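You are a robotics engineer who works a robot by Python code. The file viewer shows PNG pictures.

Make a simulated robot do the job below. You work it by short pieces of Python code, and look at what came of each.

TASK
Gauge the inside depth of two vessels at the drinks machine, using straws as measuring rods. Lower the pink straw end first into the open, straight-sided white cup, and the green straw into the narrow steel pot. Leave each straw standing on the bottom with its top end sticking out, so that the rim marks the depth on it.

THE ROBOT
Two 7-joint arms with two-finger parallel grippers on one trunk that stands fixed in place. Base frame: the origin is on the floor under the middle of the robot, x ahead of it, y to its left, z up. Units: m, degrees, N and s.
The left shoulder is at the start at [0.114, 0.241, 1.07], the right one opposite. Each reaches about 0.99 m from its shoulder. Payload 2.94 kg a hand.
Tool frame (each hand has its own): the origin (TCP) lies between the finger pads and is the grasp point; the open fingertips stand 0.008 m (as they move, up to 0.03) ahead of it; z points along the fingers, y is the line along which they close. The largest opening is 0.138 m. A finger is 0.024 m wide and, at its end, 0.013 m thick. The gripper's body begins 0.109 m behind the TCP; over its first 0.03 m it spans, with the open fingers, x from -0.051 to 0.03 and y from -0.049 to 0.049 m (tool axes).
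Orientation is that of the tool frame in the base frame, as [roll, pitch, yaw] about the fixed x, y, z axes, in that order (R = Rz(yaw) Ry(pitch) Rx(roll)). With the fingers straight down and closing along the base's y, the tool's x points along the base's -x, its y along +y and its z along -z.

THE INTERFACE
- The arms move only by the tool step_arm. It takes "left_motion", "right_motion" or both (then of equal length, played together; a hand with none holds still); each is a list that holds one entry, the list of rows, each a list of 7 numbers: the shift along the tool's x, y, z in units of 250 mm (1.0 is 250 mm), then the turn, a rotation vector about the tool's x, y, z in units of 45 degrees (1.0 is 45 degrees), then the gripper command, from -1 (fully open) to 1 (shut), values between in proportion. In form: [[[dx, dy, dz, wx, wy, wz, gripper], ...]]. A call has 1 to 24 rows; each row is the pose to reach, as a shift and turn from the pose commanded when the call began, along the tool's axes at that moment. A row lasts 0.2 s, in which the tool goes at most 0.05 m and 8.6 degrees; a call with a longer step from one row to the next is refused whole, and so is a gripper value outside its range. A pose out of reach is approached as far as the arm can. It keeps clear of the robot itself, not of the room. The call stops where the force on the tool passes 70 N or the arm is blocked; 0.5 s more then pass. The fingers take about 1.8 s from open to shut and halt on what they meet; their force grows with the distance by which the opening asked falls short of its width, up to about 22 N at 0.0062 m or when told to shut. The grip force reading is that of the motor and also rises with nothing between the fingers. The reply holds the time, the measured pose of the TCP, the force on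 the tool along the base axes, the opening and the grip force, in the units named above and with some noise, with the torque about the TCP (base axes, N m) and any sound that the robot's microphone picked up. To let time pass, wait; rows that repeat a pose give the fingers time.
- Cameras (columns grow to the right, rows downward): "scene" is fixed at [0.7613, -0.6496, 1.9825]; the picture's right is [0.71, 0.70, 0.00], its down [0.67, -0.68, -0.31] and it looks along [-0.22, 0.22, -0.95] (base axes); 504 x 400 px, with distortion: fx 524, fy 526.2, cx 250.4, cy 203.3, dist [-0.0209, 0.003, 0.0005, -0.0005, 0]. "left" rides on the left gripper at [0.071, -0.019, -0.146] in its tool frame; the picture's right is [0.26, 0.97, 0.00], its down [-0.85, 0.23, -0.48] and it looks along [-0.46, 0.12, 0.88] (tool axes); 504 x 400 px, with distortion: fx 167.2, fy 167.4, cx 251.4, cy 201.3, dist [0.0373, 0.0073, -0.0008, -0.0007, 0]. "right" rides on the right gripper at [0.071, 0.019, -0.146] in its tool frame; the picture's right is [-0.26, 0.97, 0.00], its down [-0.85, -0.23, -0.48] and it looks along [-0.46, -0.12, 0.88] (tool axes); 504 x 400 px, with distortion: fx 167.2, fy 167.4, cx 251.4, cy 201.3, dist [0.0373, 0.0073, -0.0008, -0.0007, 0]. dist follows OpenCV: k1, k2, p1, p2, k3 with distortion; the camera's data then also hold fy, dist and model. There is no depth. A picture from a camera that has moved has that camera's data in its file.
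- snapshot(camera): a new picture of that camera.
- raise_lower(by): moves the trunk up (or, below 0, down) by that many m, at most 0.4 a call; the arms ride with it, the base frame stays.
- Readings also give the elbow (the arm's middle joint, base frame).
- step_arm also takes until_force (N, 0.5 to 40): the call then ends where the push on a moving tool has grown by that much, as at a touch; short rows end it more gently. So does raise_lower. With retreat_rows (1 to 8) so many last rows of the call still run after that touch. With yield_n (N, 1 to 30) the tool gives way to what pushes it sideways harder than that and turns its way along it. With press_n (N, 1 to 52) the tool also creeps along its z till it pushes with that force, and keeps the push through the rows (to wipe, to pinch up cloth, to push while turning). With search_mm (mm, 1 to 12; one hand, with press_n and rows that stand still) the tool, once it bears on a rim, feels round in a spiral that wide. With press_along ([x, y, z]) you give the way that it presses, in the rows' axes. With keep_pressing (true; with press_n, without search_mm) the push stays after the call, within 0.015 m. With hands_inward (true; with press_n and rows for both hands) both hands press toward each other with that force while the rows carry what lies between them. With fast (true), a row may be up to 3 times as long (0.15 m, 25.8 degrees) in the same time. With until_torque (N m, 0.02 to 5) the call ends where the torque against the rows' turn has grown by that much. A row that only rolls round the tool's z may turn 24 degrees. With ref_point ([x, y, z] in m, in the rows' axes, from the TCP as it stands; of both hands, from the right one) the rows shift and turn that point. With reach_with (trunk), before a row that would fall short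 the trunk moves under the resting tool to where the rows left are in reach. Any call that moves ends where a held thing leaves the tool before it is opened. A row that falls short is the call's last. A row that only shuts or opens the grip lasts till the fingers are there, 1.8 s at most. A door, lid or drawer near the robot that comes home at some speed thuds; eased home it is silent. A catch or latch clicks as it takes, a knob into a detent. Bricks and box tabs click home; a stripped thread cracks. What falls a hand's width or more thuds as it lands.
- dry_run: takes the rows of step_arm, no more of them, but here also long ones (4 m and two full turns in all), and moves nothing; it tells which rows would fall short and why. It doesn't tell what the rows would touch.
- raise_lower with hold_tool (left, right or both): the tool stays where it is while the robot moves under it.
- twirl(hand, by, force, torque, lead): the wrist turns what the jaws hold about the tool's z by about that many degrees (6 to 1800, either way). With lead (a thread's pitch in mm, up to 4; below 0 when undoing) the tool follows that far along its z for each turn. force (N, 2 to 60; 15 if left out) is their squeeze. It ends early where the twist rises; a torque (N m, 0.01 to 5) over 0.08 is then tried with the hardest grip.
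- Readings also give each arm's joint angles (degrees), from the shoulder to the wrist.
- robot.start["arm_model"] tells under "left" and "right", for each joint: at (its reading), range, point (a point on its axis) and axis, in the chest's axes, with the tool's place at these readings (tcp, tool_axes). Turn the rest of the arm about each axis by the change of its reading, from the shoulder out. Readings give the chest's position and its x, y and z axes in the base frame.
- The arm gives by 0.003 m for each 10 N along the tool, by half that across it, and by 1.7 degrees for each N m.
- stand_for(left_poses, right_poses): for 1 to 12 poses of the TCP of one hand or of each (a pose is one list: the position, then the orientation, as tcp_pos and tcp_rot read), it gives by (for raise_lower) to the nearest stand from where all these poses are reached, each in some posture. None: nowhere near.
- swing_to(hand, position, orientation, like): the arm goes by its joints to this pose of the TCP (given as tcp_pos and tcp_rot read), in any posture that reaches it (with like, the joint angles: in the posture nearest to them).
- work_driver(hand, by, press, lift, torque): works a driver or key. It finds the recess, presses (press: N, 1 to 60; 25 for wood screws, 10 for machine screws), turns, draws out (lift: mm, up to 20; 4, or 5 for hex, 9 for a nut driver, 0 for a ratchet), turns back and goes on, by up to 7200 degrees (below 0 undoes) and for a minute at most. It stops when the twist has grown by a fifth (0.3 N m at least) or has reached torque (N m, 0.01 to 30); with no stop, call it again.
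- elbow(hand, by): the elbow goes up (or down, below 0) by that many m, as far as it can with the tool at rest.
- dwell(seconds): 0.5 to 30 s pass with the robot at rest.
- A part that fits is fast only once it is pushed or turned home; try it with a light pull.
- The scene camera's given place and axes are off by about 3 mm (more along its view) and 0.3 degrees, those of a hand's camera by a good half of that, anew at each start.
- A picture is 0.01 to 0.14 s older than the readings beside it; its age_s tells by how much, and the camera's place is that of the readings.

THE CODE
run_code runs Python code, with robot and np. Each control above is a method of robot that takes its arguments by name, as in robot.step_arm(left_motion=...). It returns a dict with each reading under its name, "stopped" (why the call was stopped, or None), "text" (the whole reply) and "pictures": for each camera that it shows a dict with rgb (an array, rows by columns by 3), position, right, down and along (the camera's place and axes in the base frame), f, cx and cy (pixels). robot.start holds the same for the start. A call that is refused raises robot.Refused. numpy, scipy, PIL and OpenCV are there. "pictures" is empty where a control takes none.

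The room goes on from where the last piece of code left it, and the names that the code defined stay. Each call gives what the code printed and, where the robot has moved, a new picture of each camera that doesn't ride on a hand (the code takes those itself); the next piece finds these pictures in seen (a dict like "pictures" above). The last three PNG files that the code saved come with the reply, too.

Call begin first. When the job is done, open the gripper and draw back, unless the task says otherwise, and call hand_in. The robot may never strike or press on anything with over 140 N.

Request:
begin()

```text
The code runs in /workdir/runs/start0.
time: 0.0
left_tcp_pos: [0.4254, -0.0794, 0.9811]
left_tcp_rot: [-180.0, 0.0, -180.0]
left_wrist_force: [1.0, 0.4, 0.7]
left_torque: [-0.02, -0.02, 0.02]
left_width: 0.1377
left_grasp_force: 0.1
left_joint angles: [99.7, 24.5, -44.4, 119.3, 105.4, -114.5, 118.6]
left_elbow: [0.4908, 0.2358, 1.0886]
right_tcp_pos: [0.4086, -0.4989, 0.9613]
right_tcp_rot: [-180.0, 0.0, 180.0]
right_wrist_force: [-0.2, 1.0, -0.3]
right_torque: [0.0, -0.01, -0.01]
right_width: 0.1378
right_grasp_force: 0.1
right_joint angles: [38.9, 137.2, -28.5, 126.8, 129.6, -71.4, 18.3]
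right_elbow: [0.0597, -0.5163, 1.3094]
trunk travel left (down, up): [-0.225, 0.509]
chest position: [0.0683, -0.0007, 1.0538]
chest axes: [[0.9818, 0.0001, -0.1902], [0.0, 1.0, 0.0004], [0.1902, -0.0004, 0.9818]]
at 0 s; pictures: scene
```

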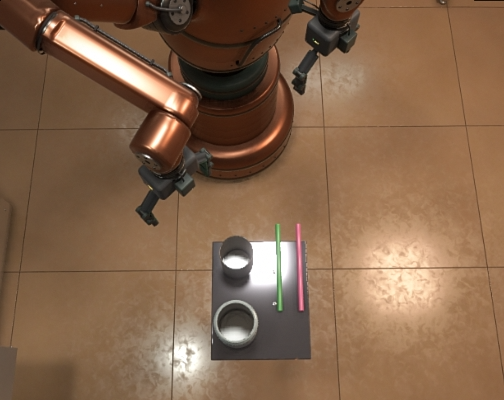

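```python
from PIL import Image
print(robot.start.keys())
for k,v in robot.start.items():
    if k not in('pictures','text'): print(k,v)
def save(p,name,s=2,box=None):
    im=Image.fromarray(np.asarray(p['rgb']).astype(np.uint8))
    if box: im=im.crop(box)
    im=im.resize((int(im.width*s),int(im.height*s)),Image.LANCZOS); im.save(name)
P={}
for c in ['scene','left','right']:
    r=robot.snapshot(camera=c)
    P[c]=r['pictures'][c]
    print({k:v for k,v in P[c].items() if k!='rgb'})
save(P['scene'],'s.png',5,(170,190,350,380))
save(P['left'],'l.png');save(P['right'],'r.png')
```

```text
dict_keys(['stopped', 'text', 'time', 'left_tcp_pos', 'left_tcp_rot', 'left_wrist_force', 'left_torque', 'left_width', 'left_grasp_force', 'left_joint angles', 'left_elbow', 'right_tcp_pos', 'right_tcp_rot', 'right_wrist_force', 'right_torque', 'right_width', 'right_grasp_force', 'right_joint angles', 'right_elbow', 'trunk travel left (down, up)', 'chest position', 'chest axes', 'pictures', 'arm_model'])
stopped None
time 0.0
left_tcp_pos [0.4254, -0.0794, 0.9811]
left_tcp_rot [-180.0, 0.0, -180.0]
left_wrist_force [1.0, 0.4, 0.7]
left_torque [-0.02, -0.02, 0.02]
left_width 0.1377
left_grasp_force 0.1
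left_joint angles [99.7, 24.5, -44.4, 119.3, 105.4, -114.5, 118.6]
left_elbow [0.4908, 0.2358, 1.0886]
right_tcp_pos [0.4086, -0.4989, 0.9613]
right_tcp_rot [-180.0, 0.0, 180.0]
right_wrist_force [-0.2, 1.0, -0.3]
right_torque [0.0, -0.01, -0.01]
right_width 0.1378
right_grasp_force 0.1
right_joint angles [38.9, 137.2, -28.5, 126.8, 129.6, -71.4, 18.3]
right_elbow [0.0597, -0.5163, 1.3094]
trunk travel left (down, up) [-0.225, 0.509]
chest position [0.0683, -0.0007, 1.0538]
chest axes [[0.9818, 0.0001, -0.1902], [0.0, 1.0, 0.0004], [0.1902, -0.0004, 0.9818]]
arm_model {'left': {'at': [99.68, 24.46, -44.43, 119.26, 105.35, -114.45, 118.61], 'range': [[-66.0, 170.0], [-23.0, 147.0], [-147.0, 147.0], [2.0, 144.0], [-164.0, 164.0], [-115.0, 115.0], [-172.0, 172.0]], 'point': [[0.0196, 0.1754, 0.0], [0.0411, 0.2418, 0.0243], [0.151, 0.2499, 0.0465], [0.4062, 0.2409, 0.1134], [0.3766, 0.1409, 0.1622], [0.314, -0.0782, 0.2492], [0.3244, -0.0782, 0.1952]], 'axis': [[0.0, -0.9555, -0.2951], [-0.1686, -0.2909, 0.9418], [-0.9778, -0.0716, -0.1972], [0.2072, -0.4776, -0.8538], [0.5068, 0.7989, -0.324], [-0.8618, 0.4789, -0.167], [-0.1899, 0.0005, 0.9818]], 'slides': [False, False, False, False, False, False, False], 'tcp': [0.3628, -0.0783, -0.0031], 'tool_axes': [[-0.9818, 0.0, -0.1899], [0.0001, 1.0, -0.0005], [0.1899, -0.0005, -0.9818]]}, 'right': {'at': [38.94, 137.19, -28.53, 126.79, 129.64, -71.38, 18.35], 'range': [[-66.0, 170.0], [-23.0, 147.0], [-147.0, 147.0], [2.0, 144.0], [-164.0, 164.0], [-115.0, 115.0], [-172.0, 172.0]], 'point': [[0.0196, -0.1745, 0.0001], [0.0333, -0.247, 0.0048], [-0.002, -0.327, 0.0753], [-0.0546, -0.5187, 0.249], [0.0597, -0.5068, 0.2547], [0.3017, -0.4988, 0.2251], [0.3122, -0.4989, 0.1711]], 'axis': [[-0.0002, -0.9552, 0.2959], [-0.7776, -0.1859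, -0.6007], [-0.3146, -0.7122, 0.6276], [-0.1069, 0.6835, 0.722], [0.9437, 0.2983, -0.1427], [0.3092, -0.9491, 0.0607], [0.1902, -0.0009, -0.9817]], 'slides': [False, False, False, False, False, False, False], 'tcp': [0.3506, -0.4991, -0.0272], 'tool_axes': [[-0.9817, -0.0004, -0.1902], [-0.0002, 1.0, -0.0009], [0.1902, -0.0009, -0.9817]]}}
{'position': array([ 0.7613, -0.6496,  1.9825]), 'right': array([0.7145, 0.6996, 0.    ]), 'down': array([ 0.6652, -0.6794, -0.3098]), 'along': array([-0.2167,  0.2213, -0.9508]), 'f': 524.0, 'cx': 250.4, 'cy': 203.3, 'fy': 526.2, 'dist': array([-0.0209,  0.003 ,  0.0005, -0.0005,  0.    ]), 'model': 'radial', 'age_s': 0.095}
{'position': array([ 0.3531, -0.0994,  1.1273]), 'right': array([-0.2602,  0.9656,  0.0011]), 'down': array([0.8503, 0.2285, 0.4741]), 'along': array([ 0.4574,  0.1243, -0.8805]), 'f': 167.2, 'cx': 251.4, 'cy': 201.3, 'fy': 167.4, 'dist': array([ 0.0373,  0.0073, -0.0008, -0.0007,  0.    ]), 'model': 'radial', 'age_s': 0.041}
{'position': array([ 0.3376, -0.4816,  1.1065]), 'right': array([ 2.615e-01,  9.653e-01, -3.000e-04]), 'down': array([ 0.8489, -0.2298,  0.476 ]), 'along': array([ 0.4594, -0.1247, -0.8795]), 'f': 167.2, 'cx': 251.4, 'cy': 201.3, 'fy': 167.4, 'dist': array([ 0.0373,  0.0073, -0.0008, -0.0007,  0.    ]), 'model': 'radial', 'age_s': 0.033}
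at 0 s; pictures: s.png, l.png, r.png
```

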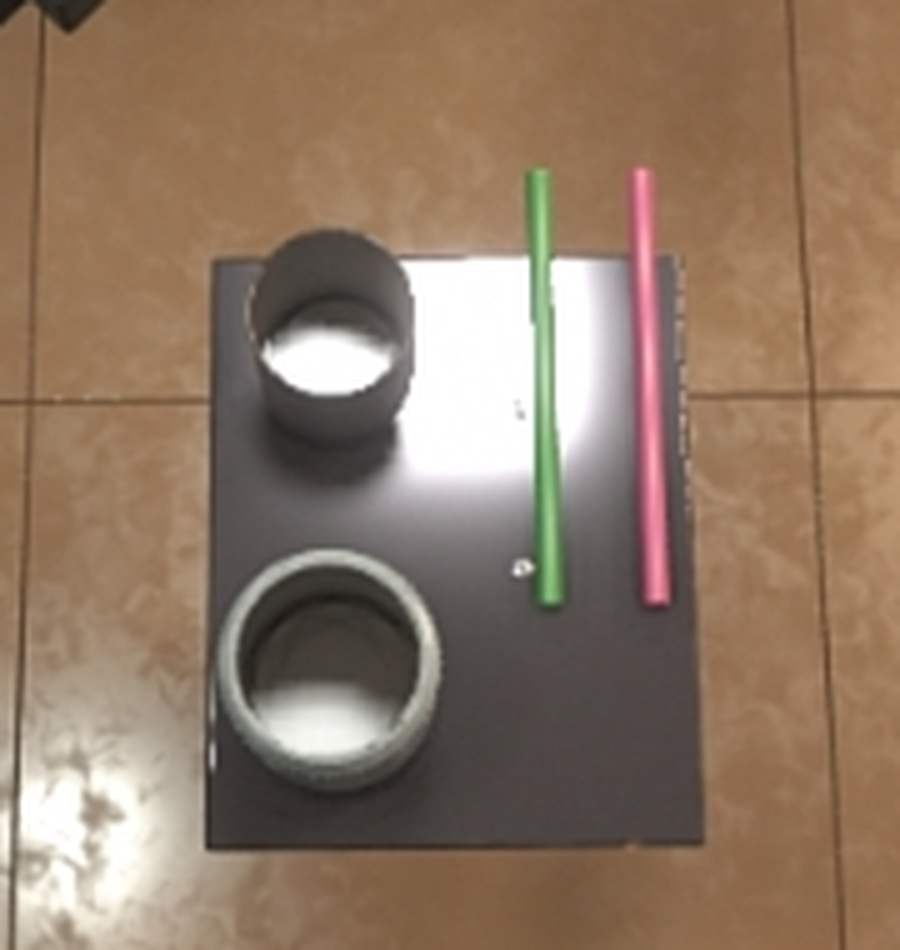

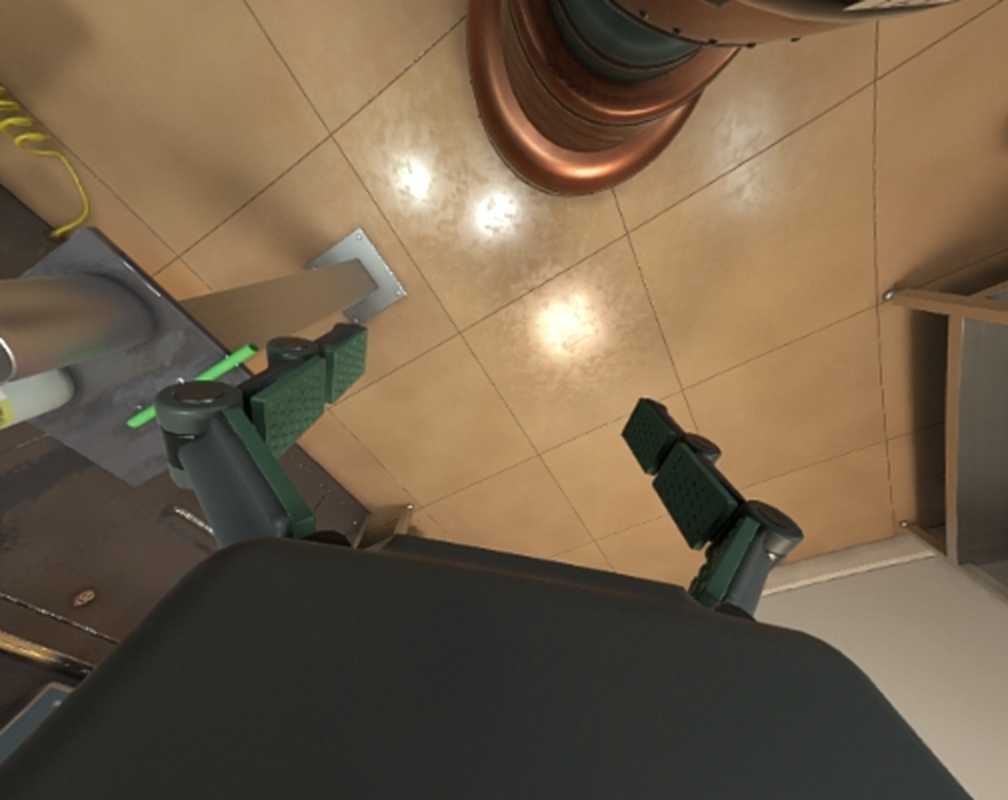

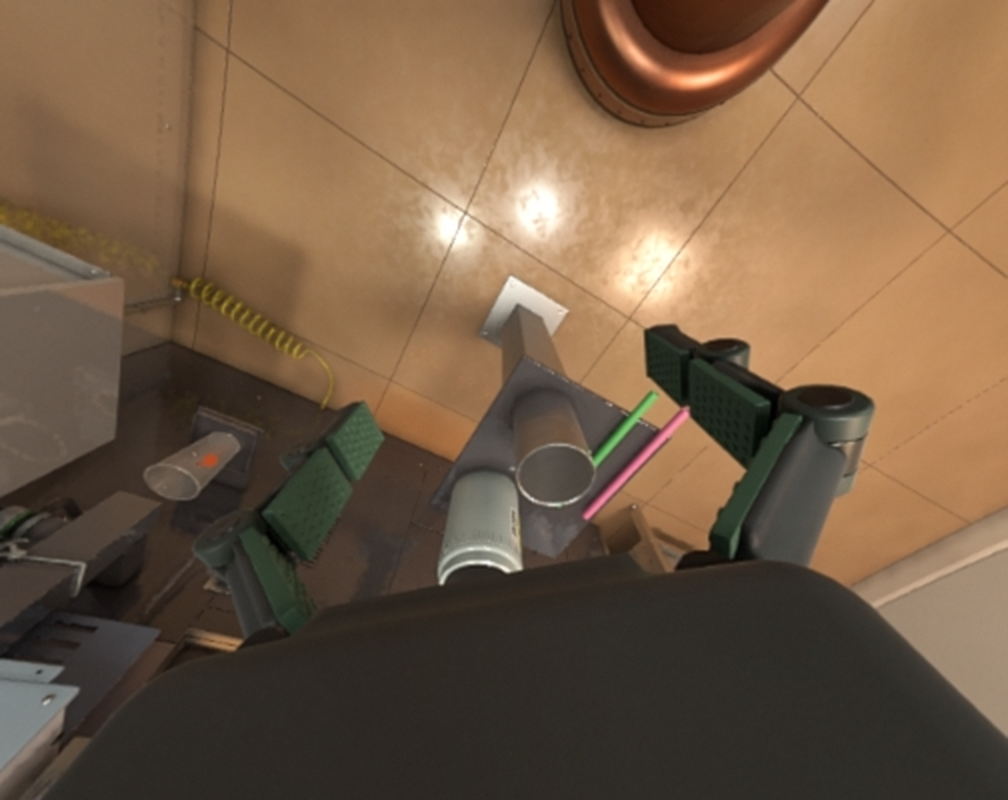

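```python
import cv2
from scipy.spatial.transform import Rotation as Rot
def K(p): return np.array([[p['f'],0,p['cx']],[0,p.get('fy',p['f']),p['cy']],[0,0,1.]])
def Rc(p): return np.array([p['right'],p['down'],p['along']]).T
def ray(p,uv):
    x=cv2.undistortPoints(np.array([[uv]],float),K(p),np.array(p['dist'],float))[0,0]
    d=Rc(p)@np.array([x[0],x[1],1]); return np.array(p['position']),d/np.linalg.norm(d)
def proj(p,X):
    X=np.atleast_2d(np.array(X,float)); Y=(X-p['position'])@Rc(p)
    return cv2.projectPoints(Y,np.zeros(3),np.zeros(3),K(p),np.array(p['dist'],float))[0][:,0]
def tri(*obs):
    A=np.zeros((3,3));b=np.zeros(3);rs=[]
    for p,uv in obs:
        o,d=ray(p,uv);M=np.eye(3)-np.outer(d,d);A+=M;b+=M@o;rs.append((o,M))
    X=np.linalg.solve(A,b); return X,[round(float(np.linalg.norm(M@(X-o))),4) for o,M in rs]
def onz(p,uv,z):
    o,d=ray(p,uv); return o+d*(z-o[2])/d[2]
S=P['scene'];Rr=P['right'];L=P['left']
sc=lambda x,y:(170+x/5-0.4,190+y/5-0.4)
h=lambda x,y:(x/2-.25,y/2-.25)
print('green near',tri((S,sc(538,170)),(Rr,h(655,394)),(L,h(253,347))))
print('green far',tri((S,sc(550,605)),(L,h(131,424))))
print('pink near',tri((S,sc(642,168)),(Rr,h(686,409))))
print('pink far',tri((S,sc(657,605)),(Rr,h(586,517))))
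print('pot rim',tri((S,sc(331,312)),(Rr,h(555,474))))
print('corner',tri((S,sc(213,260)),(Rr,h(524,360)),(L,h(88,228))))
save(Rr,'r.png',6,(200,160,360,310))
```

```text
green near (array([ 0.56224368, -0.35135487,  0.73901047]), [0.0005, 0.0032, 0.0028])
green far (array([ 0.71036159, -0.50080335,  0.73896831]), [0.0007, 0.0007])
pink near (array([ 0.59774853, -0.31503706,  0.73843037]), [0.0004, 0.0004])
pink far (array([ 0.74689225, -0.46495161,  0.74363539]), [0.001, 0.001])
pot rim (array([ 0.55930384, -0.48941047,  0.8522845 ]), [0.0001, 0.0001])
corner (array([ 0.47945278, -0.49435189,  0.730578  ]), [0.0016, 0.0045, 0.0033])
at 0 s; pictures: r.png
```

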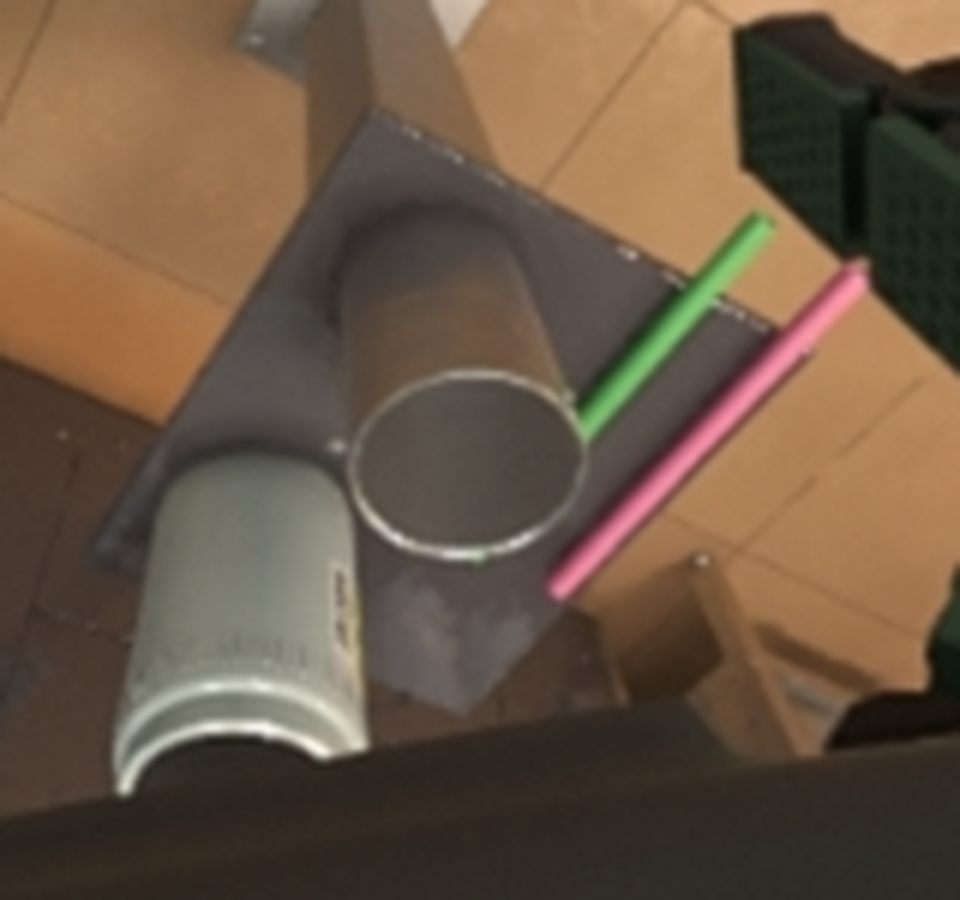

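```python
from scipy.spatial.transform import Slerp
last=robot.snapshot(camera='scene')
GR={'left':-1.0,'right':-1.0}
def pose(hand,r=None):
    r=r or last
    return np.array(r[hand+'_tcp_pos'],float),Rot.from_euler('xyz',r[hand+'_tcp_rot'],degrees=True)
CMD={hd:pose(hd) for hd in GR}
def frame(z,x):
    z=np.array(z,float);z/=np.linalg.norm(z);x=np.array(x,float);x=x-z*(x@z);x/=np.linalg.norm(x)
    return Rot.from_matrix(np.array([x,np.cross(z,x),z]).T)
def mkrows(hand,poses,g):
    p0,R0=CMD[hand]
    return [list(map(float,R0.inv().apply(p-p0)/0.25))+list(map(float,(R0.inv()*R).as_rotvec(degrees=True)/45))+[float(g)] for p,R in poses]
def interp(p0,R0,p,R,step=0.03,ang=6):
    n=max(1,int(np.ceil(np.linalg.norm(p-p0)/step)),int(np.ceil(np.degrees((R0.inv()*R).magnitude())/ang)))
    rv=(R0.inv()*R).as_rotvec()
    return [(p0+(p-p0)*t,R0*Rot.from_rotvec(rv*t)) for t in np.arange(1,n+1)/n]
def show(hand,r=None):
    r=r or last
    print(hand,'t',r['time'],'pos',r[hand+'_tcp_pos'],'rot',r[hand+'_tcp_rot'],'F',r[hand+'_wrist_force'],'w',r[hand+'_width'],'gf',r[hand+'_grasp_force'],'q',r[hand+'_joint angles'],'elb',r[hand+'_elbow'],'stop',r['stopped'])
def play(hand,ps,g=None,**kw):
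    global last
    if g is None: g=GR[hand]
    GR[hand]=g
    for i in range(0,len(ps),24):
        ch=ps[i:i+24]
        last=robot.step_arm(**{hand+'_motion':[mkrows(hand,ch,g)]},**kw)
        m=pose(hand)
        extra=[l for l in last['text'].split('\n') if not any(l.startswith(k) for k in('time','left_','right_','trunk','chest'))]
        if extra: print(extra)
        if last['stopped'] or np.linalg.norm(m[0]-ch[-1][0])>0.006 or np.degrees((m[1].inv()*ch[-1][1]).magnitude())>3:
            CMD[hand]=m; print('!! short/stopped',last['stopped'],m[0]-ch[-1][0]); show(hand); return False
        CMD[hand]=ch[-1]
    show(hand); return True
def move(hand,p=None,R=None,g=None,step=0.03,ang=6,**kw):
    p0,R0=CMD[hand]
    p=p0 if p is None else np.array(p,float); R=R0 if R is None else R
    return play(hand,interp(p0,R0,p,R,step,ang),g,**kw)
def dry(hand,wps):
    p0,R0=CMD[hand];ps=[]
    for p,R in wps:
        ps+=interp(p0,R0,np.array(p,float),R,0.12,25);p0,R0=ps[-1]
    r=robot.dry_run(**{hand+'_motion':[mkrows(hand,ps,GR[hand])]})
    print(len(ps),r['text'])
def snap(c):
    global last
    last=robot.snapshot(camera=c); return last['pictures'][c]
R1=frame([0.7,-0.35,-0.6],[-0.5,0.3,-1]) 
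R1=frame([0.45,-0.3,-0.85],[-1,0.6,0])
dry('right',[([0.47,-0.47,1.05],R1)])
```

```text
Traceback (most recent call last):
  File "code3", line 7, in <module>
    CMD={hd:pose(hd) for hd in GR}
            ~~~~^^^^
  File "code3", line 6, in pose
    return np.array(r[hand+'_tcp_pos'],float),Rot.from_euler('xyz',r[hand+'_tcp_rot'],degrees=True)
                    ~^^^^^^^^^^^^^^^^^
KeyError: 'left_tcp_pos'
at 0 s; pictures: none, as the robot has not moved
```

```python
print(last.keys())
last=robot.start
CMD={hd:pose(hd) for hd in GR}
def frame(z,x):
    z=np.array(z,float);z/=np.linalg.norm(z);x=np.array(x,float);x=x-z*(x@z);x/=np.linalg.norm(x)
    return Rot.from_matrix(np.array([x,np.cross(z,x),z]).T)
def mkrows(hand,poses,g):
    p0,R0=CMD[hand]
    return [list(map(float,R0.inv().apply(p-p0)/0.25))+list(map(float,(R0.inv()*R).as_rotvec(degrees=True)/45))+[float(g)] for p,R in poses]
def interp(p0,R0,p,R,step=0.03,ang=6):
    n=max(1,int(np.ceil(np.linalg.norm(p-p0)/step)),int(np.ceil(np.degrees((R0.inv()*R).magnitude())/ang)))
    rv=(R0.inv()*R).as_rotvec()
    return [(p0+(p-p0)*t,R0*Rot.from_rotvec(rv*t)) for t in np.arange(1,n+1)/n]
def show(hand,r=None):
    r=r or last
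    print(hand,'t',r['time'],'pos',r[hand+'_tcp_pos'],'rot',r[hand+'_tcp_rot'],'F',r[hand+'_wrist_force'],'w',r[hand+'_width'],'gf',r[hand+'_grasp_force'],'q',r[hand+'_joint angles'],'elb',r[hand+'_elbow'],'stop',r['stopped'])
def play(hand,ps,g=None,**kw):
    global last
    if g is None: g=GR[hand]
    GR[hand]=g
    for i in range(0,len(ps),24):
        ch=ps[i:i+24]
        last=robot.step_arm(**{hand+'_motion':[mkrows(hand,ch,g)]},**kw)
        m=pose(hand)
        extra=[l for l in last['text'].split('\n') if not any(l.startswith(k) for k in('time','left_','right_','trunk','chest'))]
        if extra: print(extra)
        if last['stopped'] or np.linalg.norm(m[0]-ch[-1][0])>0.006 or np.degrees((m[1].inv()*ch[-1][1]).magnitude())>3:
            CMD[hand]=m; print('!! short/stopped',last['stopped'],m[0]-ch[-1][0]); show(hand); return False
        CMD[hand]=ch[-1]
    show(hand); return True
def move(hand,p=None,R=None,g=None,step=0.03,ang=6,**kw):
    p0,R0=CMD[hand]
    p=p0 if p is None else np.array(p,float); R=R0 if R is None else R
    return play(hand,interp(p0,R0,p,R,step,ang),g,**kw)
def dry(hand,wps):
    p0,R0=CMD[hand];ps=[]
    for p,R in wps:
        ps+=interp(p0,R0,np.array(p,float),R,0.12,25);p0,R0=ps[-1]
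    r=robot.dry_run(**{hand+'_motion':[mkrows(hand,ps,GR[hand])]})
    print(len(ps),r['text'])
def snap(c):
    return robot.snapshot(camera=c)['pictures'][c]
R1=frame([0.45,-0.3,-0.85],[-1,0.6,0])
dry('right',[([0.55,-0.5,1.02],R1)])
```

```text
dict_keys(['stopped', 'text', 'taken', 'pictures'])
2 every row is in reach
at 0 s; pictures: scene
```

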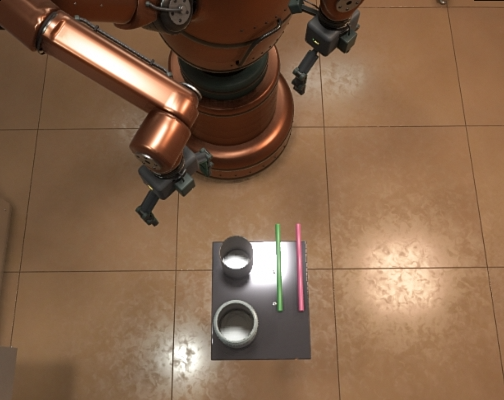

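```python
move('right',[0.55,-0.5,1.02],R1)
A1=snap('right');save(A1,'r.png',2.5)
```

```text
["right joints allow a turn about the tool's z of: [100.0, -240.0]"]
right t 2.9 pos [0.5499, -0.4993, 1.0188] rot [-178.1, 32.6, 150.1] F [-0.3, -0.8, 0.0] w 0.1378 gf 0.1 q [30.3, 131.8, -14.3, 130.7, 92.9, -60.5, 75.9] elb [0.0967, -0.5332, 1.2963] stop None
at 3 s; pictures: scene, r.png
```

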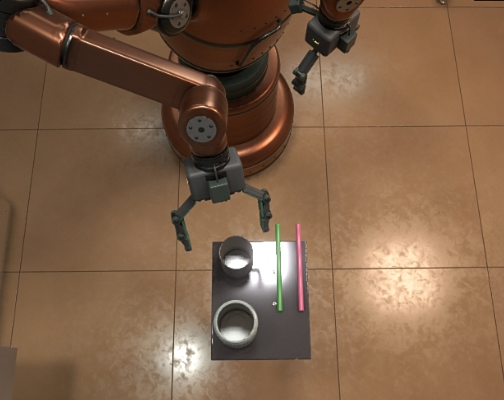

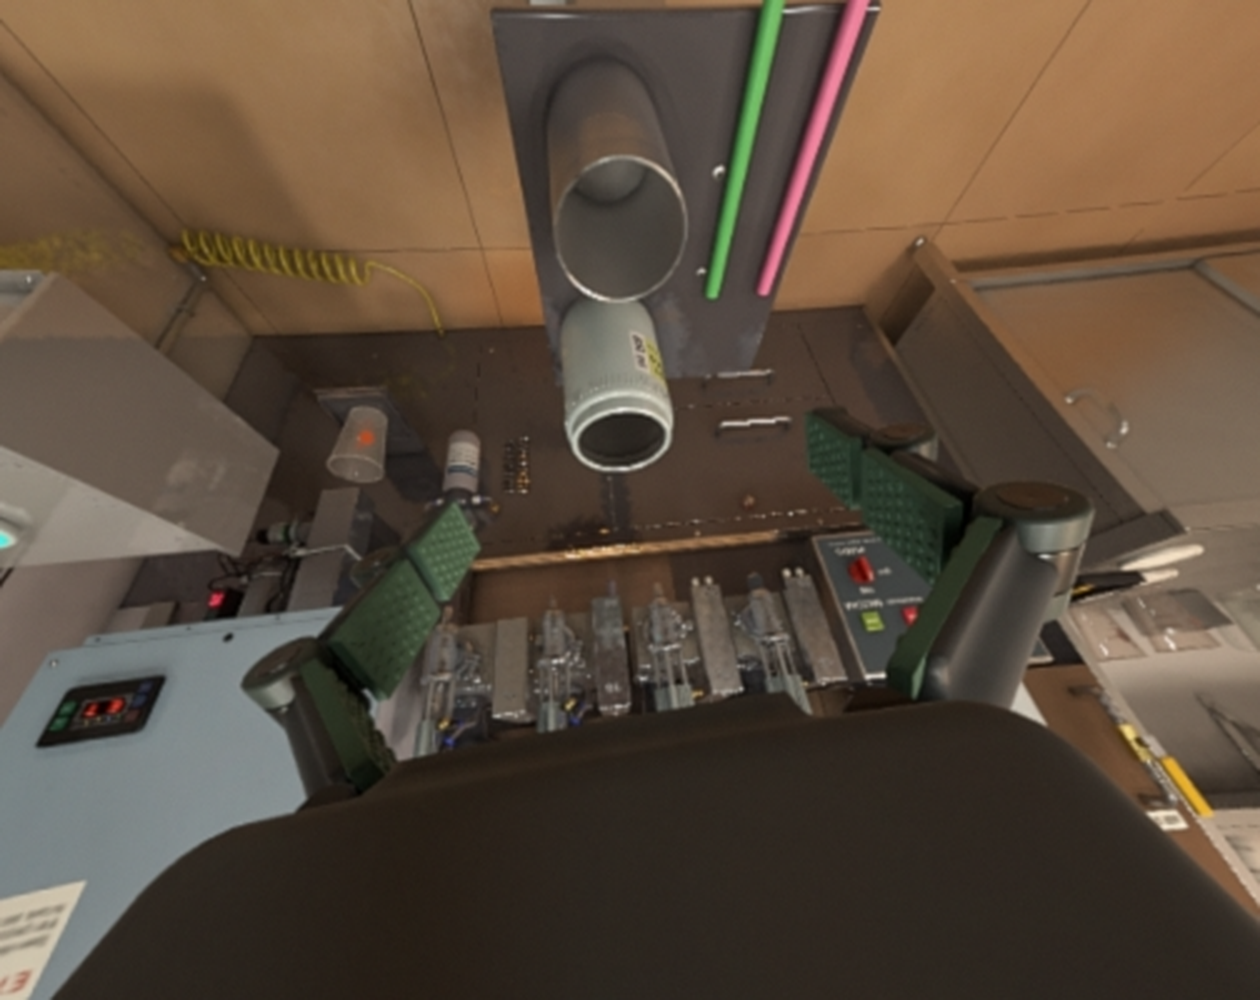

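```python
print('cup rim',tri((S,sc(329,660)),(A1,(619/2.5-.3,437/2.5-.3))))
print('pot rim',tri((S,sc(331,312)),(A1,(620/2.5-.3,228/2.5-.3))))
R2=frame([0,0,-1],[-0.87,0.5,0])
dry('right',[([0.62,-0.53,0.97],R2),([0.73,-0.62,0.99],R2)])
move('right',[0.62,-0.53,0.97],R2)
A2=snap('right');save(A2,'a2.png',4,(130,30,400,270))
move('right',[0.73,-0.62,0.99],R2)
A3=snap('right');save(A3,'a3.png',4,(130,30,400,270))
```

```text
cup rim (array([ 0.6651445 , -0.59796888,  0.87149823]), [0.0014, 0.0014])
pot rim (array([ 0.55774644, -0.48780498,  0.84288512]), [0.0002, 0.0002])
4 right hand would fall short: row 4 (row 4: the arm is stretched; short by 0.009 m and 0.0 degrees; no clear posture reaches the last pose from here; it does with the tool turned by [-7.0, -13.0, 0.0] degrees about the base axes; with reach_with the robot looks for a place from which the rows are in reach)
["right joints allow a turn about the tool's z of: [140.0, -210.0]"]
right t 4.6 pos [0.6164, -0.5316, 0.969] rot [-179.9, -0.2, 150.1] F [-0.2, -0.1, 0.7] w 0.1378 gf 0.0 q [-34.7, 140.2, 35.3, 77.7, 132.5, -78.8, 37.7] elb [0.2655, -0.4888, 1.2742] stop None
['right hand out of reach, approached as far as the arm can: row 3 (row 3: joint 1, 2 at its end (1 is at the shoulder); short by 0.005 m and 0.0 degrees)', "right joints allow a turn about the tool's z of: [140.0, -200.0]"]
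!! short/stopped None [-0.0474  0.0365 -0.0096]
right t 5.9 pos [0.6826, -0.5835, 0.9804] rot [-180.0, 0.1, 150.3] F [0.6, 1.3, -0.1] w 0.1378 gf 0.1 q [-66.0, 147.4, 75.9, 42.8, 115.4, -95.2, 26.5] elb [0.3444, -0.4717, 1.1971] stop None
at 6 s; pictures: scene, a2.png, a3.png
```

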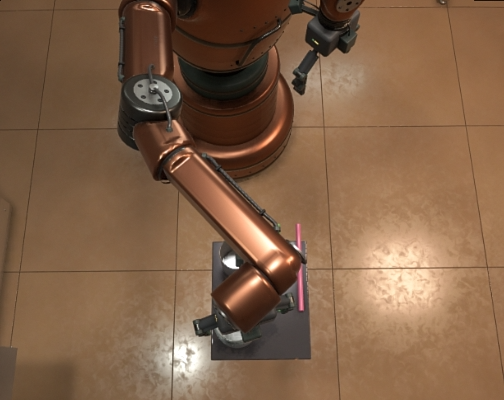

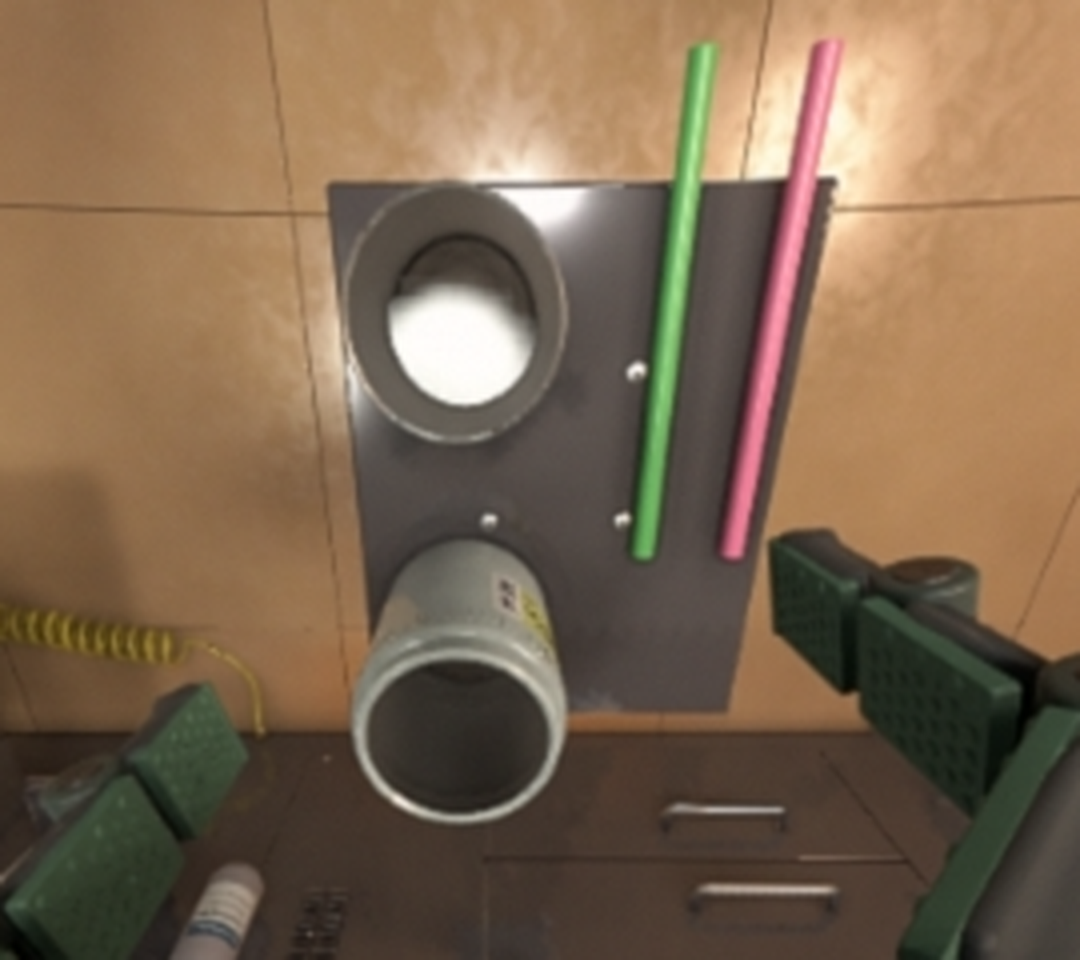

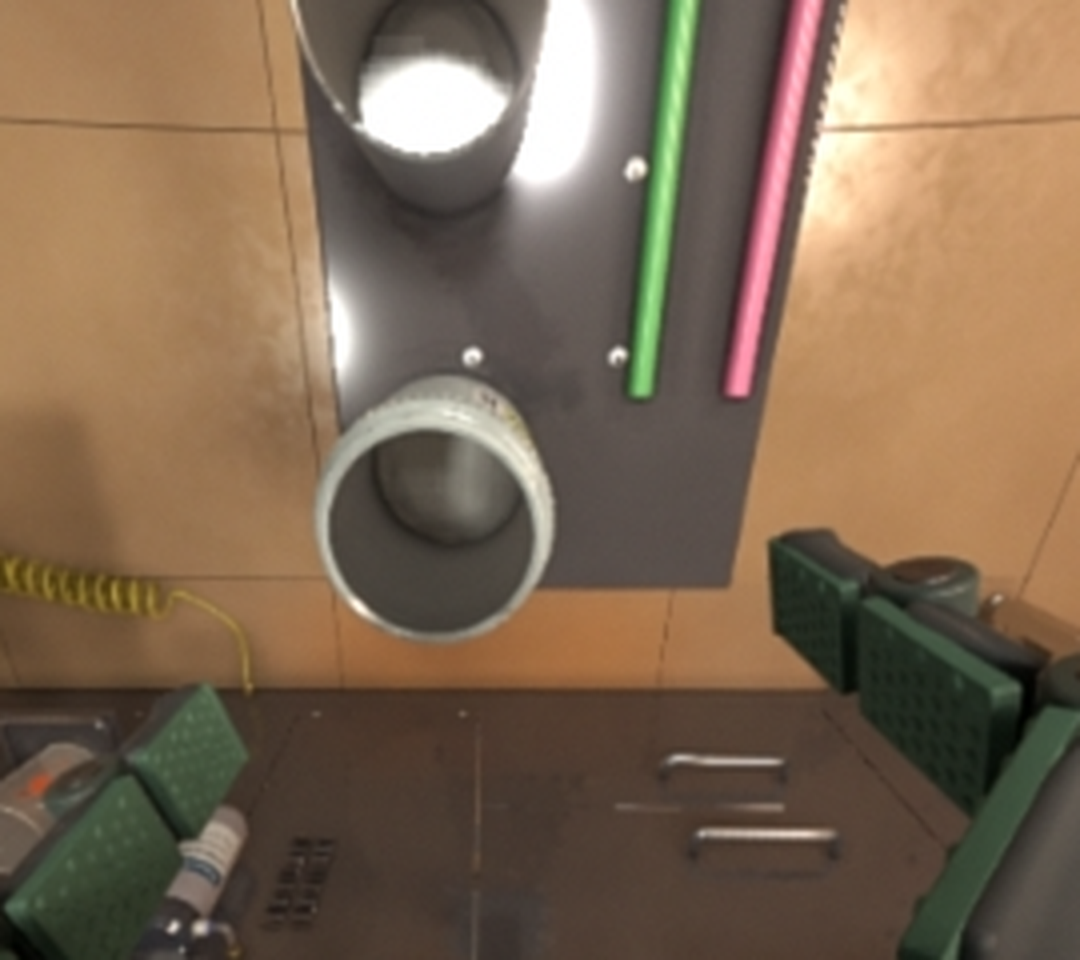

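```python
from scipy.optimize import least_squares
c4=lambda x,y:(130+x/4-.375,30+y/4-.375)
a1=lambda x,y:(x/2.5-.3,y/2.5-.3)
r6=lambda x,y:(200+x/6-.42,160+y/6-.42)
def fitc(obs,x0):
    def res(x):
        out=[]
        for p,uvs in obs:
            for uv in uvs:
                X=onz(p,uv,x[2]); out.append(np.hypot(X[0]-x[0],X[1]-x[1])-x[3])
        return np.array(out)
    s=least_squares(res,x0); return s.x.round(4),np.round(s.fun,4)
pot=fitc([(A2,[c4(*u) for u in[(347,310),(567,315),(455,183),(460,441)]]),(A1,[a1(*u) for u in[(555,228),(687,228),(620,157),(622,301)]]),(Rr,[r6(*u) for u in[(352,468),(586,458),(475,373),(465,555)]]),(A3,[c4(*u) for u in[(425,155),(297,10),(546,10)]]),(S,[sc(*u) for u in[(250,312),(412,312),(331,231),(331,394)]])],[.558,-.488,.845,.035])
print('pot rim',pot)
cup=fitc([(A2,[c4(*u) for u in[(368,735),(549,735),(458,659),(458,814)]]),(A3,[c4(*u) for u in[(329,528),(534,530),(432,430),(432,633)]]),(A1,[a1(*u) for u in[(579,438),(663,438),(620,412),(620,467)]]),(S,[sc(*u) for u in[(239,660),(420,660),(330,567),(330,750)]])],[.665,-.598,.87,.035])
print('cup inner rim',cup)
print('pot bottom',fitc([(A2,[c4(*u) for u in[(390,320),(537,320),(465,236),(463,406)]]),(A3,[c4(*u) for u in[(361,90),(515,70),(440,-5)]]),(S,[sc(331,297)]),(A1,[a1(610,203)])],[.558,-.488,.735,.033]))
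print('cup bottom',fitc([(A2,[c4(*u) for u in[(465,683)]]),(A3,[c4(*u) for u in[(377,465),(455,545),(400,520),(510,520)]]),(S,[sc(331,597),sc(250,680),sc(280,615),sc(385,615)])],[.665,-.598,.74,.033]))
print('gn',tri((S,sc(538,170)),(A2,c4(704,45)),(Rr,r6(765,219))))
print('gf',tri((S,sc(550,605)),(A2,c4(643,558)),(A3,c4(641,397)),(A1,a1(712,297))))
print('pn',tri((S,sc(642,168)),(A2,c4(829,42)),(Rr,r6(858,268))))
print('pf',tri((S,sc(657,605)),(A2,c4(731,558)),(A3,c4(737,397)),(A1,a1(764,294)),(Rr,r6(556,594))))
print('c1',tri((S,sc(213,260)),(A2,c4(329,184)),(A1,a1(493,11)),(Rr,r6(376,108))))
print('c2',tri((S,sc(683,256)),(A2,c4(835,179)),(A1,a1(879,6))))
print('c3',tri((S,sc(705,846)),(A2,c4(727,711)),(A3,c4(729,586)),(Rr,r6(462,713))))
print('screw',tri((A2,c4(622,520)),(A3,c4(618,355)),(A1,a1(701,272)),(S,sc(522,568))))
print('dia',np.linalg.norm(onz(A2,c4(661,290),.74)-onz(A2,c4(688,290),.74)))
```

```text
pot rim (array([ 0.559 , -0.4885,  0.8544,  0.037 ]), array([-0.0003,  0.0006,  0.0009, -0.0006,  0.0011,  0.    ,  0.0017,
       -0.001 ,  0.0011, -0.    , -0.0005,  0.0018, -0.    , -0.0007,
       -0.0002, -0.001 , -0.0017, -0.0017,  0.0006]))
cup inner rim (array([ 0.6656, -0.5972,  0.8774,  0.0378]), array([ 0.0004, -0.0001,  0.0007,  0.0006,  0.0002,  0.001 ,  0.0001,
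        0.0012,  0.0001, -0.002 ,  0.0002, -0.    , -0.0013,  0.0006,
       -0.0004, -0.0011]))
pot bottom (array([ 0.5592, -0.4906,  0.732 ,  0.0361]), array([ 0.0006,  0.0006,  0.0015, -0.001 , -0.0005, -0.0007, -0.001 ,
       -0.0005,  0.0008]))
cup bottom (array([ 0.667 , -0.5966,  0.7468,  0.0408]), array([ 0.0001, -0.0005, -0.    , -0.0011,  0.0011,  0.0002,  0.    ,
        0.0017, -0.0017]))
gn (array([ 0.56171915, -0.35206236,  0.74262301]), [0.0006, 0.0012, 0.0008])
gf (array([ 0.71146816, -0.5001439 ,  0.74115853]), [0.0007, 0.0003, 0.0009, 0.0002])
pn (array([ 0.59740181, -0.31503987,  0.73870922]), [0.0004, 0.0007, 0.0009])
pf (array([ 0.74686061, -0.46505315,  0.74322569]), [0.0009, 0.001, 0.0006, 0.0015, 0.0013])
c1 (array([ 0.47779498, -0.49328406,  0.73183565]), [0.0011, 0.0008, 0.0009, 0.0007])
c2 (array([ 0.64053978, -0.33078199,  0.72823597]), [0.0007, 0.0011, 0.0006])
c3 (array([ 0.83571581, -0.52826082,  0.73337764]), [0.0008, 0.0017, 0.001, 0.0017])
screw (array([ 0.68953623, -0.49541517,  0.73100852]), [0.0004, 0.0008, 0.0001, 0.0008])
dia 0.012784512548080986
at 6 s; pictures: none, as the robot has not moved
```

```python
move('left',[0.45,0.2,1.0])
move('right',[0.5,-0.42,1.0],R1)
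d=np.array([1,-1,0])/np.sqrt(2); up=np.array([0,0,1.]); lat=np.array([1,1,0])/np.sqrt(2)
Rg=frame(d-up,-d-up)
pn=np.array([0.5974,-0.315,0.740]); gn=np.array([0.5617,-0.352,0.740])
zt=Rg.apply([0,0,1])
pg=pn+0.02*d-0.018*zt
dry('right',[(pg-0.1*zt+0.08*up,Rg),(pg-0.06*zt,Rg),(pg,Rg)])
eul=lambda R:[float(v) for v in R.as_euler('xyz',degrees=True)]
Ri=Rg*Rot.from_rotvec([0,0,-np.pi])
print(robot.stand_for(right_poses=[list(map(float,pg))+eul(Rg),[0.657,-0.588,1.11]+eul(Ri),[0.657,-0.588,0.95]+eul(Ri)])['text'])
```

```text
["left joints allow a turn about the tool's z of: [260.0, -90.0]"]
left t 8.4 pos [0.4484, 0.2001, 0.9999] rot [-179.9, 0.0, -180.0] F [0.4, -0.1, 0.3] w 0.1377 gf 0.0 q [95.9, 77.2, -43.1, 135.6, 122.9, -103.3, 87.0] elb [0.3389, 0.5269, 1.1608] stop None
["right joints allow a turn about the tool's z of: [80.0, -260.0]"]
right t 11.1 pos [0.5, -0.4179, 0.9992] rot [-178.1, 32.4, 149.9] F [-0.5, 0.5, 0.6] w 0.1378 gf 0.1 q [-30.7, 108.9, 62.9, 142.1, 84.5, -89.7, 90.9] elb [0.1348, -0.5963, 1.1842] stop None
4 right hand would fall short: row 1, 3, 4 (row 1: joint 1, 4 at its end (1 is at the shoulder); short by 0.046 m and 5.0 degrees; another posture of the arm reaches the last pose; with reach_with the robot looks for a place from which the rows are in reach)
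by: 0.0
at 11 s; pictures: scene
```

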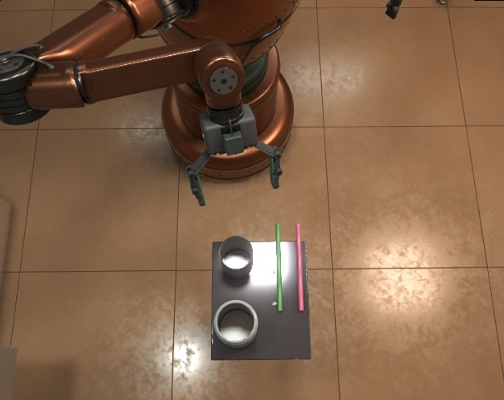

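```python
AM=robot.start['arm_model']
def fk(hand,q,cp=None,ca=None):
    m=AM[hand];T=np.eye(4);pts=[]
    for i in range(7):
        a=np.array(m['axis'][i]);a/=np.linalg.norm(a);p=np.array(m['point'][i])
        pts.append(T[:3,:3]@p+T[:3,3])
        R=Rot.from_rotvec(a*np.radians(q[i]-m['at'][i])).as_matrix()
        Ti=np.eye(4);Ti[:3,:3]=R;Ti[:3,3]=p-R@p;T=T@Ti
    cp=np.array(last['chest position']) if cp is None else cp
    ca=np.array(last['chest axes']) if ca is None else ca
    return cp,ca,T,pts
cp,ca,T,pts=fk('right',last['right_joint angles'])
tc=T[:3,:3]@AM['right']['tcp']+T[:3,3]
print(cp,ca,cp+ca.T@tc,cp+ca@tc,last['right_tcp_pos'])
print(ca.T@T[:3,:3]@np.array(AM['right']['tool_axes']).T,'\n',ca@T[:3,:3]@np.array(AM['right']['tool_axes']).T,'\n',pose('right')[1].as_matrix())
print([ (cp+ca@p).round(3) for p in pts]);print([ (cp+ca.T@p).round(3) for p in pts])
```

```text
[ 6.9800e-02 -3.0000e-04  1.0537e+00] [[ 9.816e-01  0.000e+00 -1.909e-01]
 [ 0.000e+00  1.000e+00  1.000e-04]
 [ 1.909e-01 -2.000e-04  9.816e-01]] [ 0.49974622 -0.41731596  0.99991137] [ 0.48855212 -0.41730716  1.16508997] [0.5, -0.4179, 0.9992]
[[-0.73013113  0.51804211  0.44548486]
 [ 0.42375954  0.85481223 -0.29950787]
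 [-0.53600333 -0.02992316 -0.84361992]] 
 [[-0.47601387  0.49153028  0.72917703]
 [ 0.42355987  0.85483306 -0.29973079]
 [-0.77069957  0.16616042 -0.61508366]] 
 [[-0.7304715   0.5166048   0.44668877]
 [ 0.42343952  0.85576622 -0.2972594 ]
 [-0.53582679 -0.02799384 -0.84386373]]
[array([ 0.089, -0.175,  1.058]), array([ 0.078, -0.248,  1.058]), array([ 0.072, -0.354,  1.094]), array([ 0.083, -0.597,  1.198]), array([ 0.155, -0.515,  1.237]), array([ 0.301, -0.34 ,  1.323]), array([ 0.341, -0.357,  1.289])]
[array([ 0.089, -0.175,  1.05 ]), array([ 0.079, -0.248,  1.055]), array([ 0.087, -0.354,  1.09 ]), array([ 0.136, -0.597,  1.182]), array([ 0.217, -0.515,  1.192]), array([ 0.385, -0.34 ,  1.217]), array([ 0.41 , -0.357,  1.17 ])]
at 11 s; pictures: none, as the robot has not moved
```

```python
def FK(hand,q,dz=0):
    cp,ca,T,pts=fk(hand,q);cp=cp+[0,0,dz]
    return cp+ca.T@(T[:3,:3]@AM[hand]['tcp']+T[:3,3]),Rot.from_matrix(ca.T@T[:3,:3]@np.array(AM[hand]['tool_axes']).T),[cp+ca.T@p for p in pts]
def IK(hand,p,R,q0,dz=0,w=0.002):
    rg=np.array(AM[hand]['range']);mid=rg.mean(1);hw=(rg[:,1]-rg[:,0])/2
    def res(q):
        a,b,_=FK(hand,q,dz); return np.r_[a-p,0.3*(b.inv()*R).as_rotvec(),w*((q-mid)/hw)**3]
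    s=least_squares(res,np.clip(q0,rg[:,0]+.1,rg[:,1]-.1),bounds=(rg[:,0],rg[:,1]),x_scale=50,max_nfev=60)
    return s.x,np.linalg.norm(s.fun[:6]),np.min(np.minimum(s.x-rg[:,0],rg[:,1]-s.x))
rng=np.random.default_rng(0)
rg=np.array(AM['right']['range'])
for dz in (0,0.15):
  for nm,p,R in [('pre',pg-0.06*zt,Rg),('grasp',pg,Rg),('above',np.array([0.657,-0.588,1.11]),Ri),('in',np.array([0.657,-0.588,0.95]),Ri)]:
    sols=[]
    for k in range(10):
        q,e,m=IK('right',p,R,rng.uniform(rg[:,0],rg[:,1]),dz)
        if e<0.002 and not any(np.abs(q-s[0]).max()<25 for s in sols): sols.append((q,m))
    for q,m in sorted(sols,key=lambda s:-s[1])[:3]: print(dz,nm,q.round(0),round(m),FK('right',q,dz)[2][3].round(2))
```

```text
0 pre [ 113.   61. -111.  123. -121.   88.  -45.] 21 [ 0.41 -0.44  1.19]
0 pre [  28.   -4.    4.  138.  140.  112. -161.] 3 [ 0.23 -0.21  0.7 ]
0 grasp [ 104.   63. -108.  117. -129.   85.  -50.] 27 [ 0.41 -0.46  1.15]
0 grasp [  27.   -4.   -7.  117.  -41. -102.   41.] 13 [ 0.22 -0.2   0.7 ]
0 grasp [  78.   68.  -92.  133.   34. -101.  135.] 11 [ 0.37 -0.52  1.04]
0 above [121.   3.  93. 111. 104.  71. -50.] 26 [ 0.46 -0.13  1.18]
0 above [ -15.  125.   34.  104.   78.  -74. -100.] 22 [ 0.18 -0.55  1.26]
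0 above [  80.   95.  -37.   88. -117.   94.   53.] 21 [ 0.23 -0.59  1.16]
0 in [ 59.  99. -50. 118.  53. -78. -91.] 26 [ 0.2  -0.6   1.13]
0 in [115.  -0. 104.  98. -73. -57. 143.] 23 [ 0.47 -0.12  1.13]
0 in [-26. 125.  23. 113.  62. -59. -80.] 22 [ 0.2  -0.55  1.24]
0.15 pre [  97.   49. -115.  113. -135.   84.  -35.] 29 [ 0.46 -0.4   1.23]
0.15 pre [ 16.   9. -25. 113. -34. -98.  65.] 17 [ 0.15 -0.29  0.83]
0.15 pre [  63.   57.  -92.  125.   21. -103.  138.] 12 [ 0.37 -0.49  1.09]
0.15 grasp [ 15.   7. -18. 104. -33. -87.  65.] 28 [ 0.15 -0.28  0.83]
0.15 grasp [  90.   51. -112.  105. -140.   80.  -40.] 24 [ 0.44 -0.42  1.2 ]
0.15 grasp [ 40.  50. -66. 113.   5. -99. 116.] 16 [ 0.29 -0.49  0.98]
0.15 above [  87.  101.  -70.   99. -116.   74.   70.] 41 [ 0.21 -0.59  1.32]
0.15 above [115.   0. 103.  98. -74. -58. 144.] 23 [ 0.47 -0.12  1.28]
0.15 above [-25. 125.  24. 113.  63. -60. -82.] 22 [ 0.2  -0.56  1.39]
0.15 in [  71.   94.  -71.  100. -129.   63.   85.] 35 [ 0.24 -0.59  1.27]
0.15 in [ 36.  87. -41. 114.  34. -74. -85.] 30 [ 0.21 -0.61  1.18]
0.15 in [108.  -0. 118.  99. -58. -44. 132.] 23 [ 0.47 -0.13  1.23]
at 11 s; pictures: none, as the robot has not moved
```

```python
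def sync():
    for hd in CMD: CMD[hd]=pose(hd)
last=robot.raise_lower(by=0.18);sync();show('right');print(last['chest position'],last['chest axes'])
move('right',[0.53,-0.42,1.0],Rg)
last=robot.elbow(hand='right',by=-0.2);sync();show('right')
dry('right',[(pg-0.07*zt+0.06*up,Rg),(pg-0.07*zt,Rg),(pg,Rg)])
```

```text
right t 14.1 pos [0.4991, -0.4181, 1.1791] rot [-178.0, 32.3, 149.9] F [0.3, 0.5, 0.0] w 0.1378 gf 0.1 q [-8.7, 125.4, 24.1, 135.4, 87.9, -71.1, 90.7] elb [0.1008, -0.5477, 1.4519] stop None
[0.0201, 0.0006, 1.2334] [[0.9985, 0.0, -0.0548], [0.0, 1.0, 0.0003], [0.0548, -0.0003, 0.9985]]
["right joints allow a turn about the tool's z of: [30.0, -310.0]"]
right t 16.1 pos [0.5289, -0.4194, 1.0012] rot [-179.8, 45.4, 135.1] F [-0.2, 0.4, 0.0] w 0.1378 gf 0.1 q [-52.9, 144.2, 28.2, 134.5, 43.9, -66.7, 143.7] elb [0.2379, -0.4885, 1.4298] stop None
right t 17.0 pos [0.5294, -0.4197, 1.0017] rot [-179.8, 45.3, 135.1] F [-0.6, 0.2, -0.3] w 0.1378 gf 0.0 q [-63.3, 138.2, 41.2, 134.0, 43.2, -73.4, 137.5] elb [0.2277, -0.5209, 1.3957] stop None
4 right hand would fall short: row 1, 2, 3, 4 (row 1: joint 1, 2 at its end (1 is at the shoulder); short by 0.051 m and 0.0 degrees; another posture of the arm reaches the last pose; with reach_with the robot looks for a place from which the rows are in reach)
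at 17 s; pictures: scene
```

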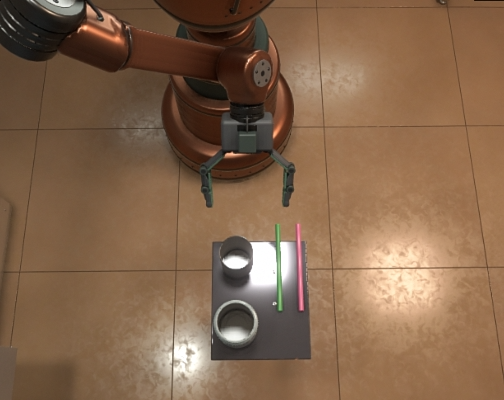

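```python
path=[('hi',np.array([0.55,-0.33,1.05]),Rg),('pre',pg-0.07*zt,Rg),('grasp',pg,Rg),('lift',pg+[0,0,0.35],Rg)]
for q0,sg in (([97,49,-115,113,-135,84,-35],1),([63,57,-92,125,21,-103,138],-1)):
    q=np.array(q0,float)
    for nm,p,R in path+[('roll',pg+[0,0,0.35],Rg*Rot.from_rotvec([0,0,sg*np.pi/2])),('rolled',pg+[0,0,0.35],Ri),('above',np.array([0.657,-0.588,1.11]),Ri),('in',np.array([0.657,-0.588,0.95]),Ri)]:
        q,e,m=IK('right',p,R,q);print(nm,q.round(0),round(e,4),round(m),FK('right',q)[2][3].round(2))
```

```text
hi [ 109.   70. -105.  120. -118.   87.  -60.] 0.0 24 [ 0.31 -0.49  1.4 ]
pre [  87.   44. -114.  102. -135.   80.  -40.] 0.0 29 [ 0.41 -0.39  1.24]
grasp [  80.   44. -111.   91. -139.   73.  -46.] 0.0 25 [ 0.4 -0.4  1.2]
lift [ 113.   68. -103.  110. -112.   86.  -70.] 0.0 29 [ 0.31 -0.47  1.42]
roll [ 113.   68. -103.  110. -112.   86.   20.] 0.0 29 [ 0.31 -0.47  1.42]
rolled [ 111.   68. -102.  110. -113.   87.  110.] 0.0 28 [ 0.31 -0.47  1.41]
above [  86.   90.  -81.   90. -118.   69.   71.] 0.0 46 [ 0.21 -0.58  1.34]
in [  71.   83.  -81.   88. -130.   59.   85.] 0.0 34 [ 0.24 -0.58  1.28]
hi [  94.   74. -101.  139.   52.  -97.  134.] 0.0 5 [ 0.3  -0.52  1.34]
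pre [  43.   47.  -75.  112.   12. -102.  121.] 0.0 13 [ 0.28 -0.47  1.04]
grasp [ 33.  41. -63.  99.   3. -92. 110.] 0.0 23 [ 0.24 -0.45  0.99]
lift [ 102.   71. -100.  130.   59.  -94.  127.] 0.0 14 [ 0.31 -0.5   1.37]
roll [ 107.   71. -105.  130.   60.  -92.   38.] 0.0 14 [ 0.31 -0.49  1.39]
rolled [ 107.   71. -105.  130.   60.  -92.  -52.] 0.0 14 [ 0.31 -0.49  1.39]
above [ 74.  91. -76. 109.  51. -73. -89.] 0.0 35 [ 0.2  -0.59  1.31]
in [ 53.  82. -71. 104.  35. -66. -79.] 0.0 40 [ 0.21 -0.59  1.23]
at 17 s; pictures: none, as the robot has not moved
```

```python
move('right',[0.56,-0.42,1.15])
try:
    last=robot.swing_to(hand='right',position=[0.56,-0.34,1.12],orientation=eul(Rg),like=[112,68,-103,115,-114,86,-66]);sync();show('right')
    dry('right',[(pg-0.07*zt+0.06*up,Rg),(pg-0.07*zt,Rg),(pg,Rg),(pg+[0,0,0.35],Rg),(pg+[0,0,0.35],Rg*Rot.from_rotvec([0,0,np.pi/2])),(pg+[0,0,0.35],Ri),([0.657,-0.588,1.11],Ri),([0.657,-0.588,0.95],Ri)])
except robot.Refused as e: print(e)
```

```text
["right joints allow a turn about the tool's z of: [50.0, -290.0]"]
right t 18.8 pos [0.5614, -0.419, 1.1496] rot [-180.0, 45.0, 135.1] F [0.2, 0.6, 0.4] w 0.1378 gf 0.0 q [-42.8, 134.0, 45.9, 130.0, 66.6, -76.9, 117.3] elb [0.183, -0.5227, 1.4456] stop None
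right t 25.3 pos [0.5606, -0.3397, 1.1191] rot [-179.7, 44.9, 135.1] F [0.7, -0.1, 1.0] w 0.1378 gf 0.0 q [113.2, 74.9, -100.4, 117.8, -111.7, 90.0, -70.5] elb [0.2806, -0.5022, 1.4179] stop None
21 right hand would fall short: row 16, 17, 18, 19, 20, 21 (row 16: joint 3, 7 at its end (1 is at the shoulder); short by 0.001 m and 68.0 degrees; another posture of the arm reaches the last pose; with reach_with the robot looks for a place from which the rows are in reach)
at 25 s; pictures: scene
```

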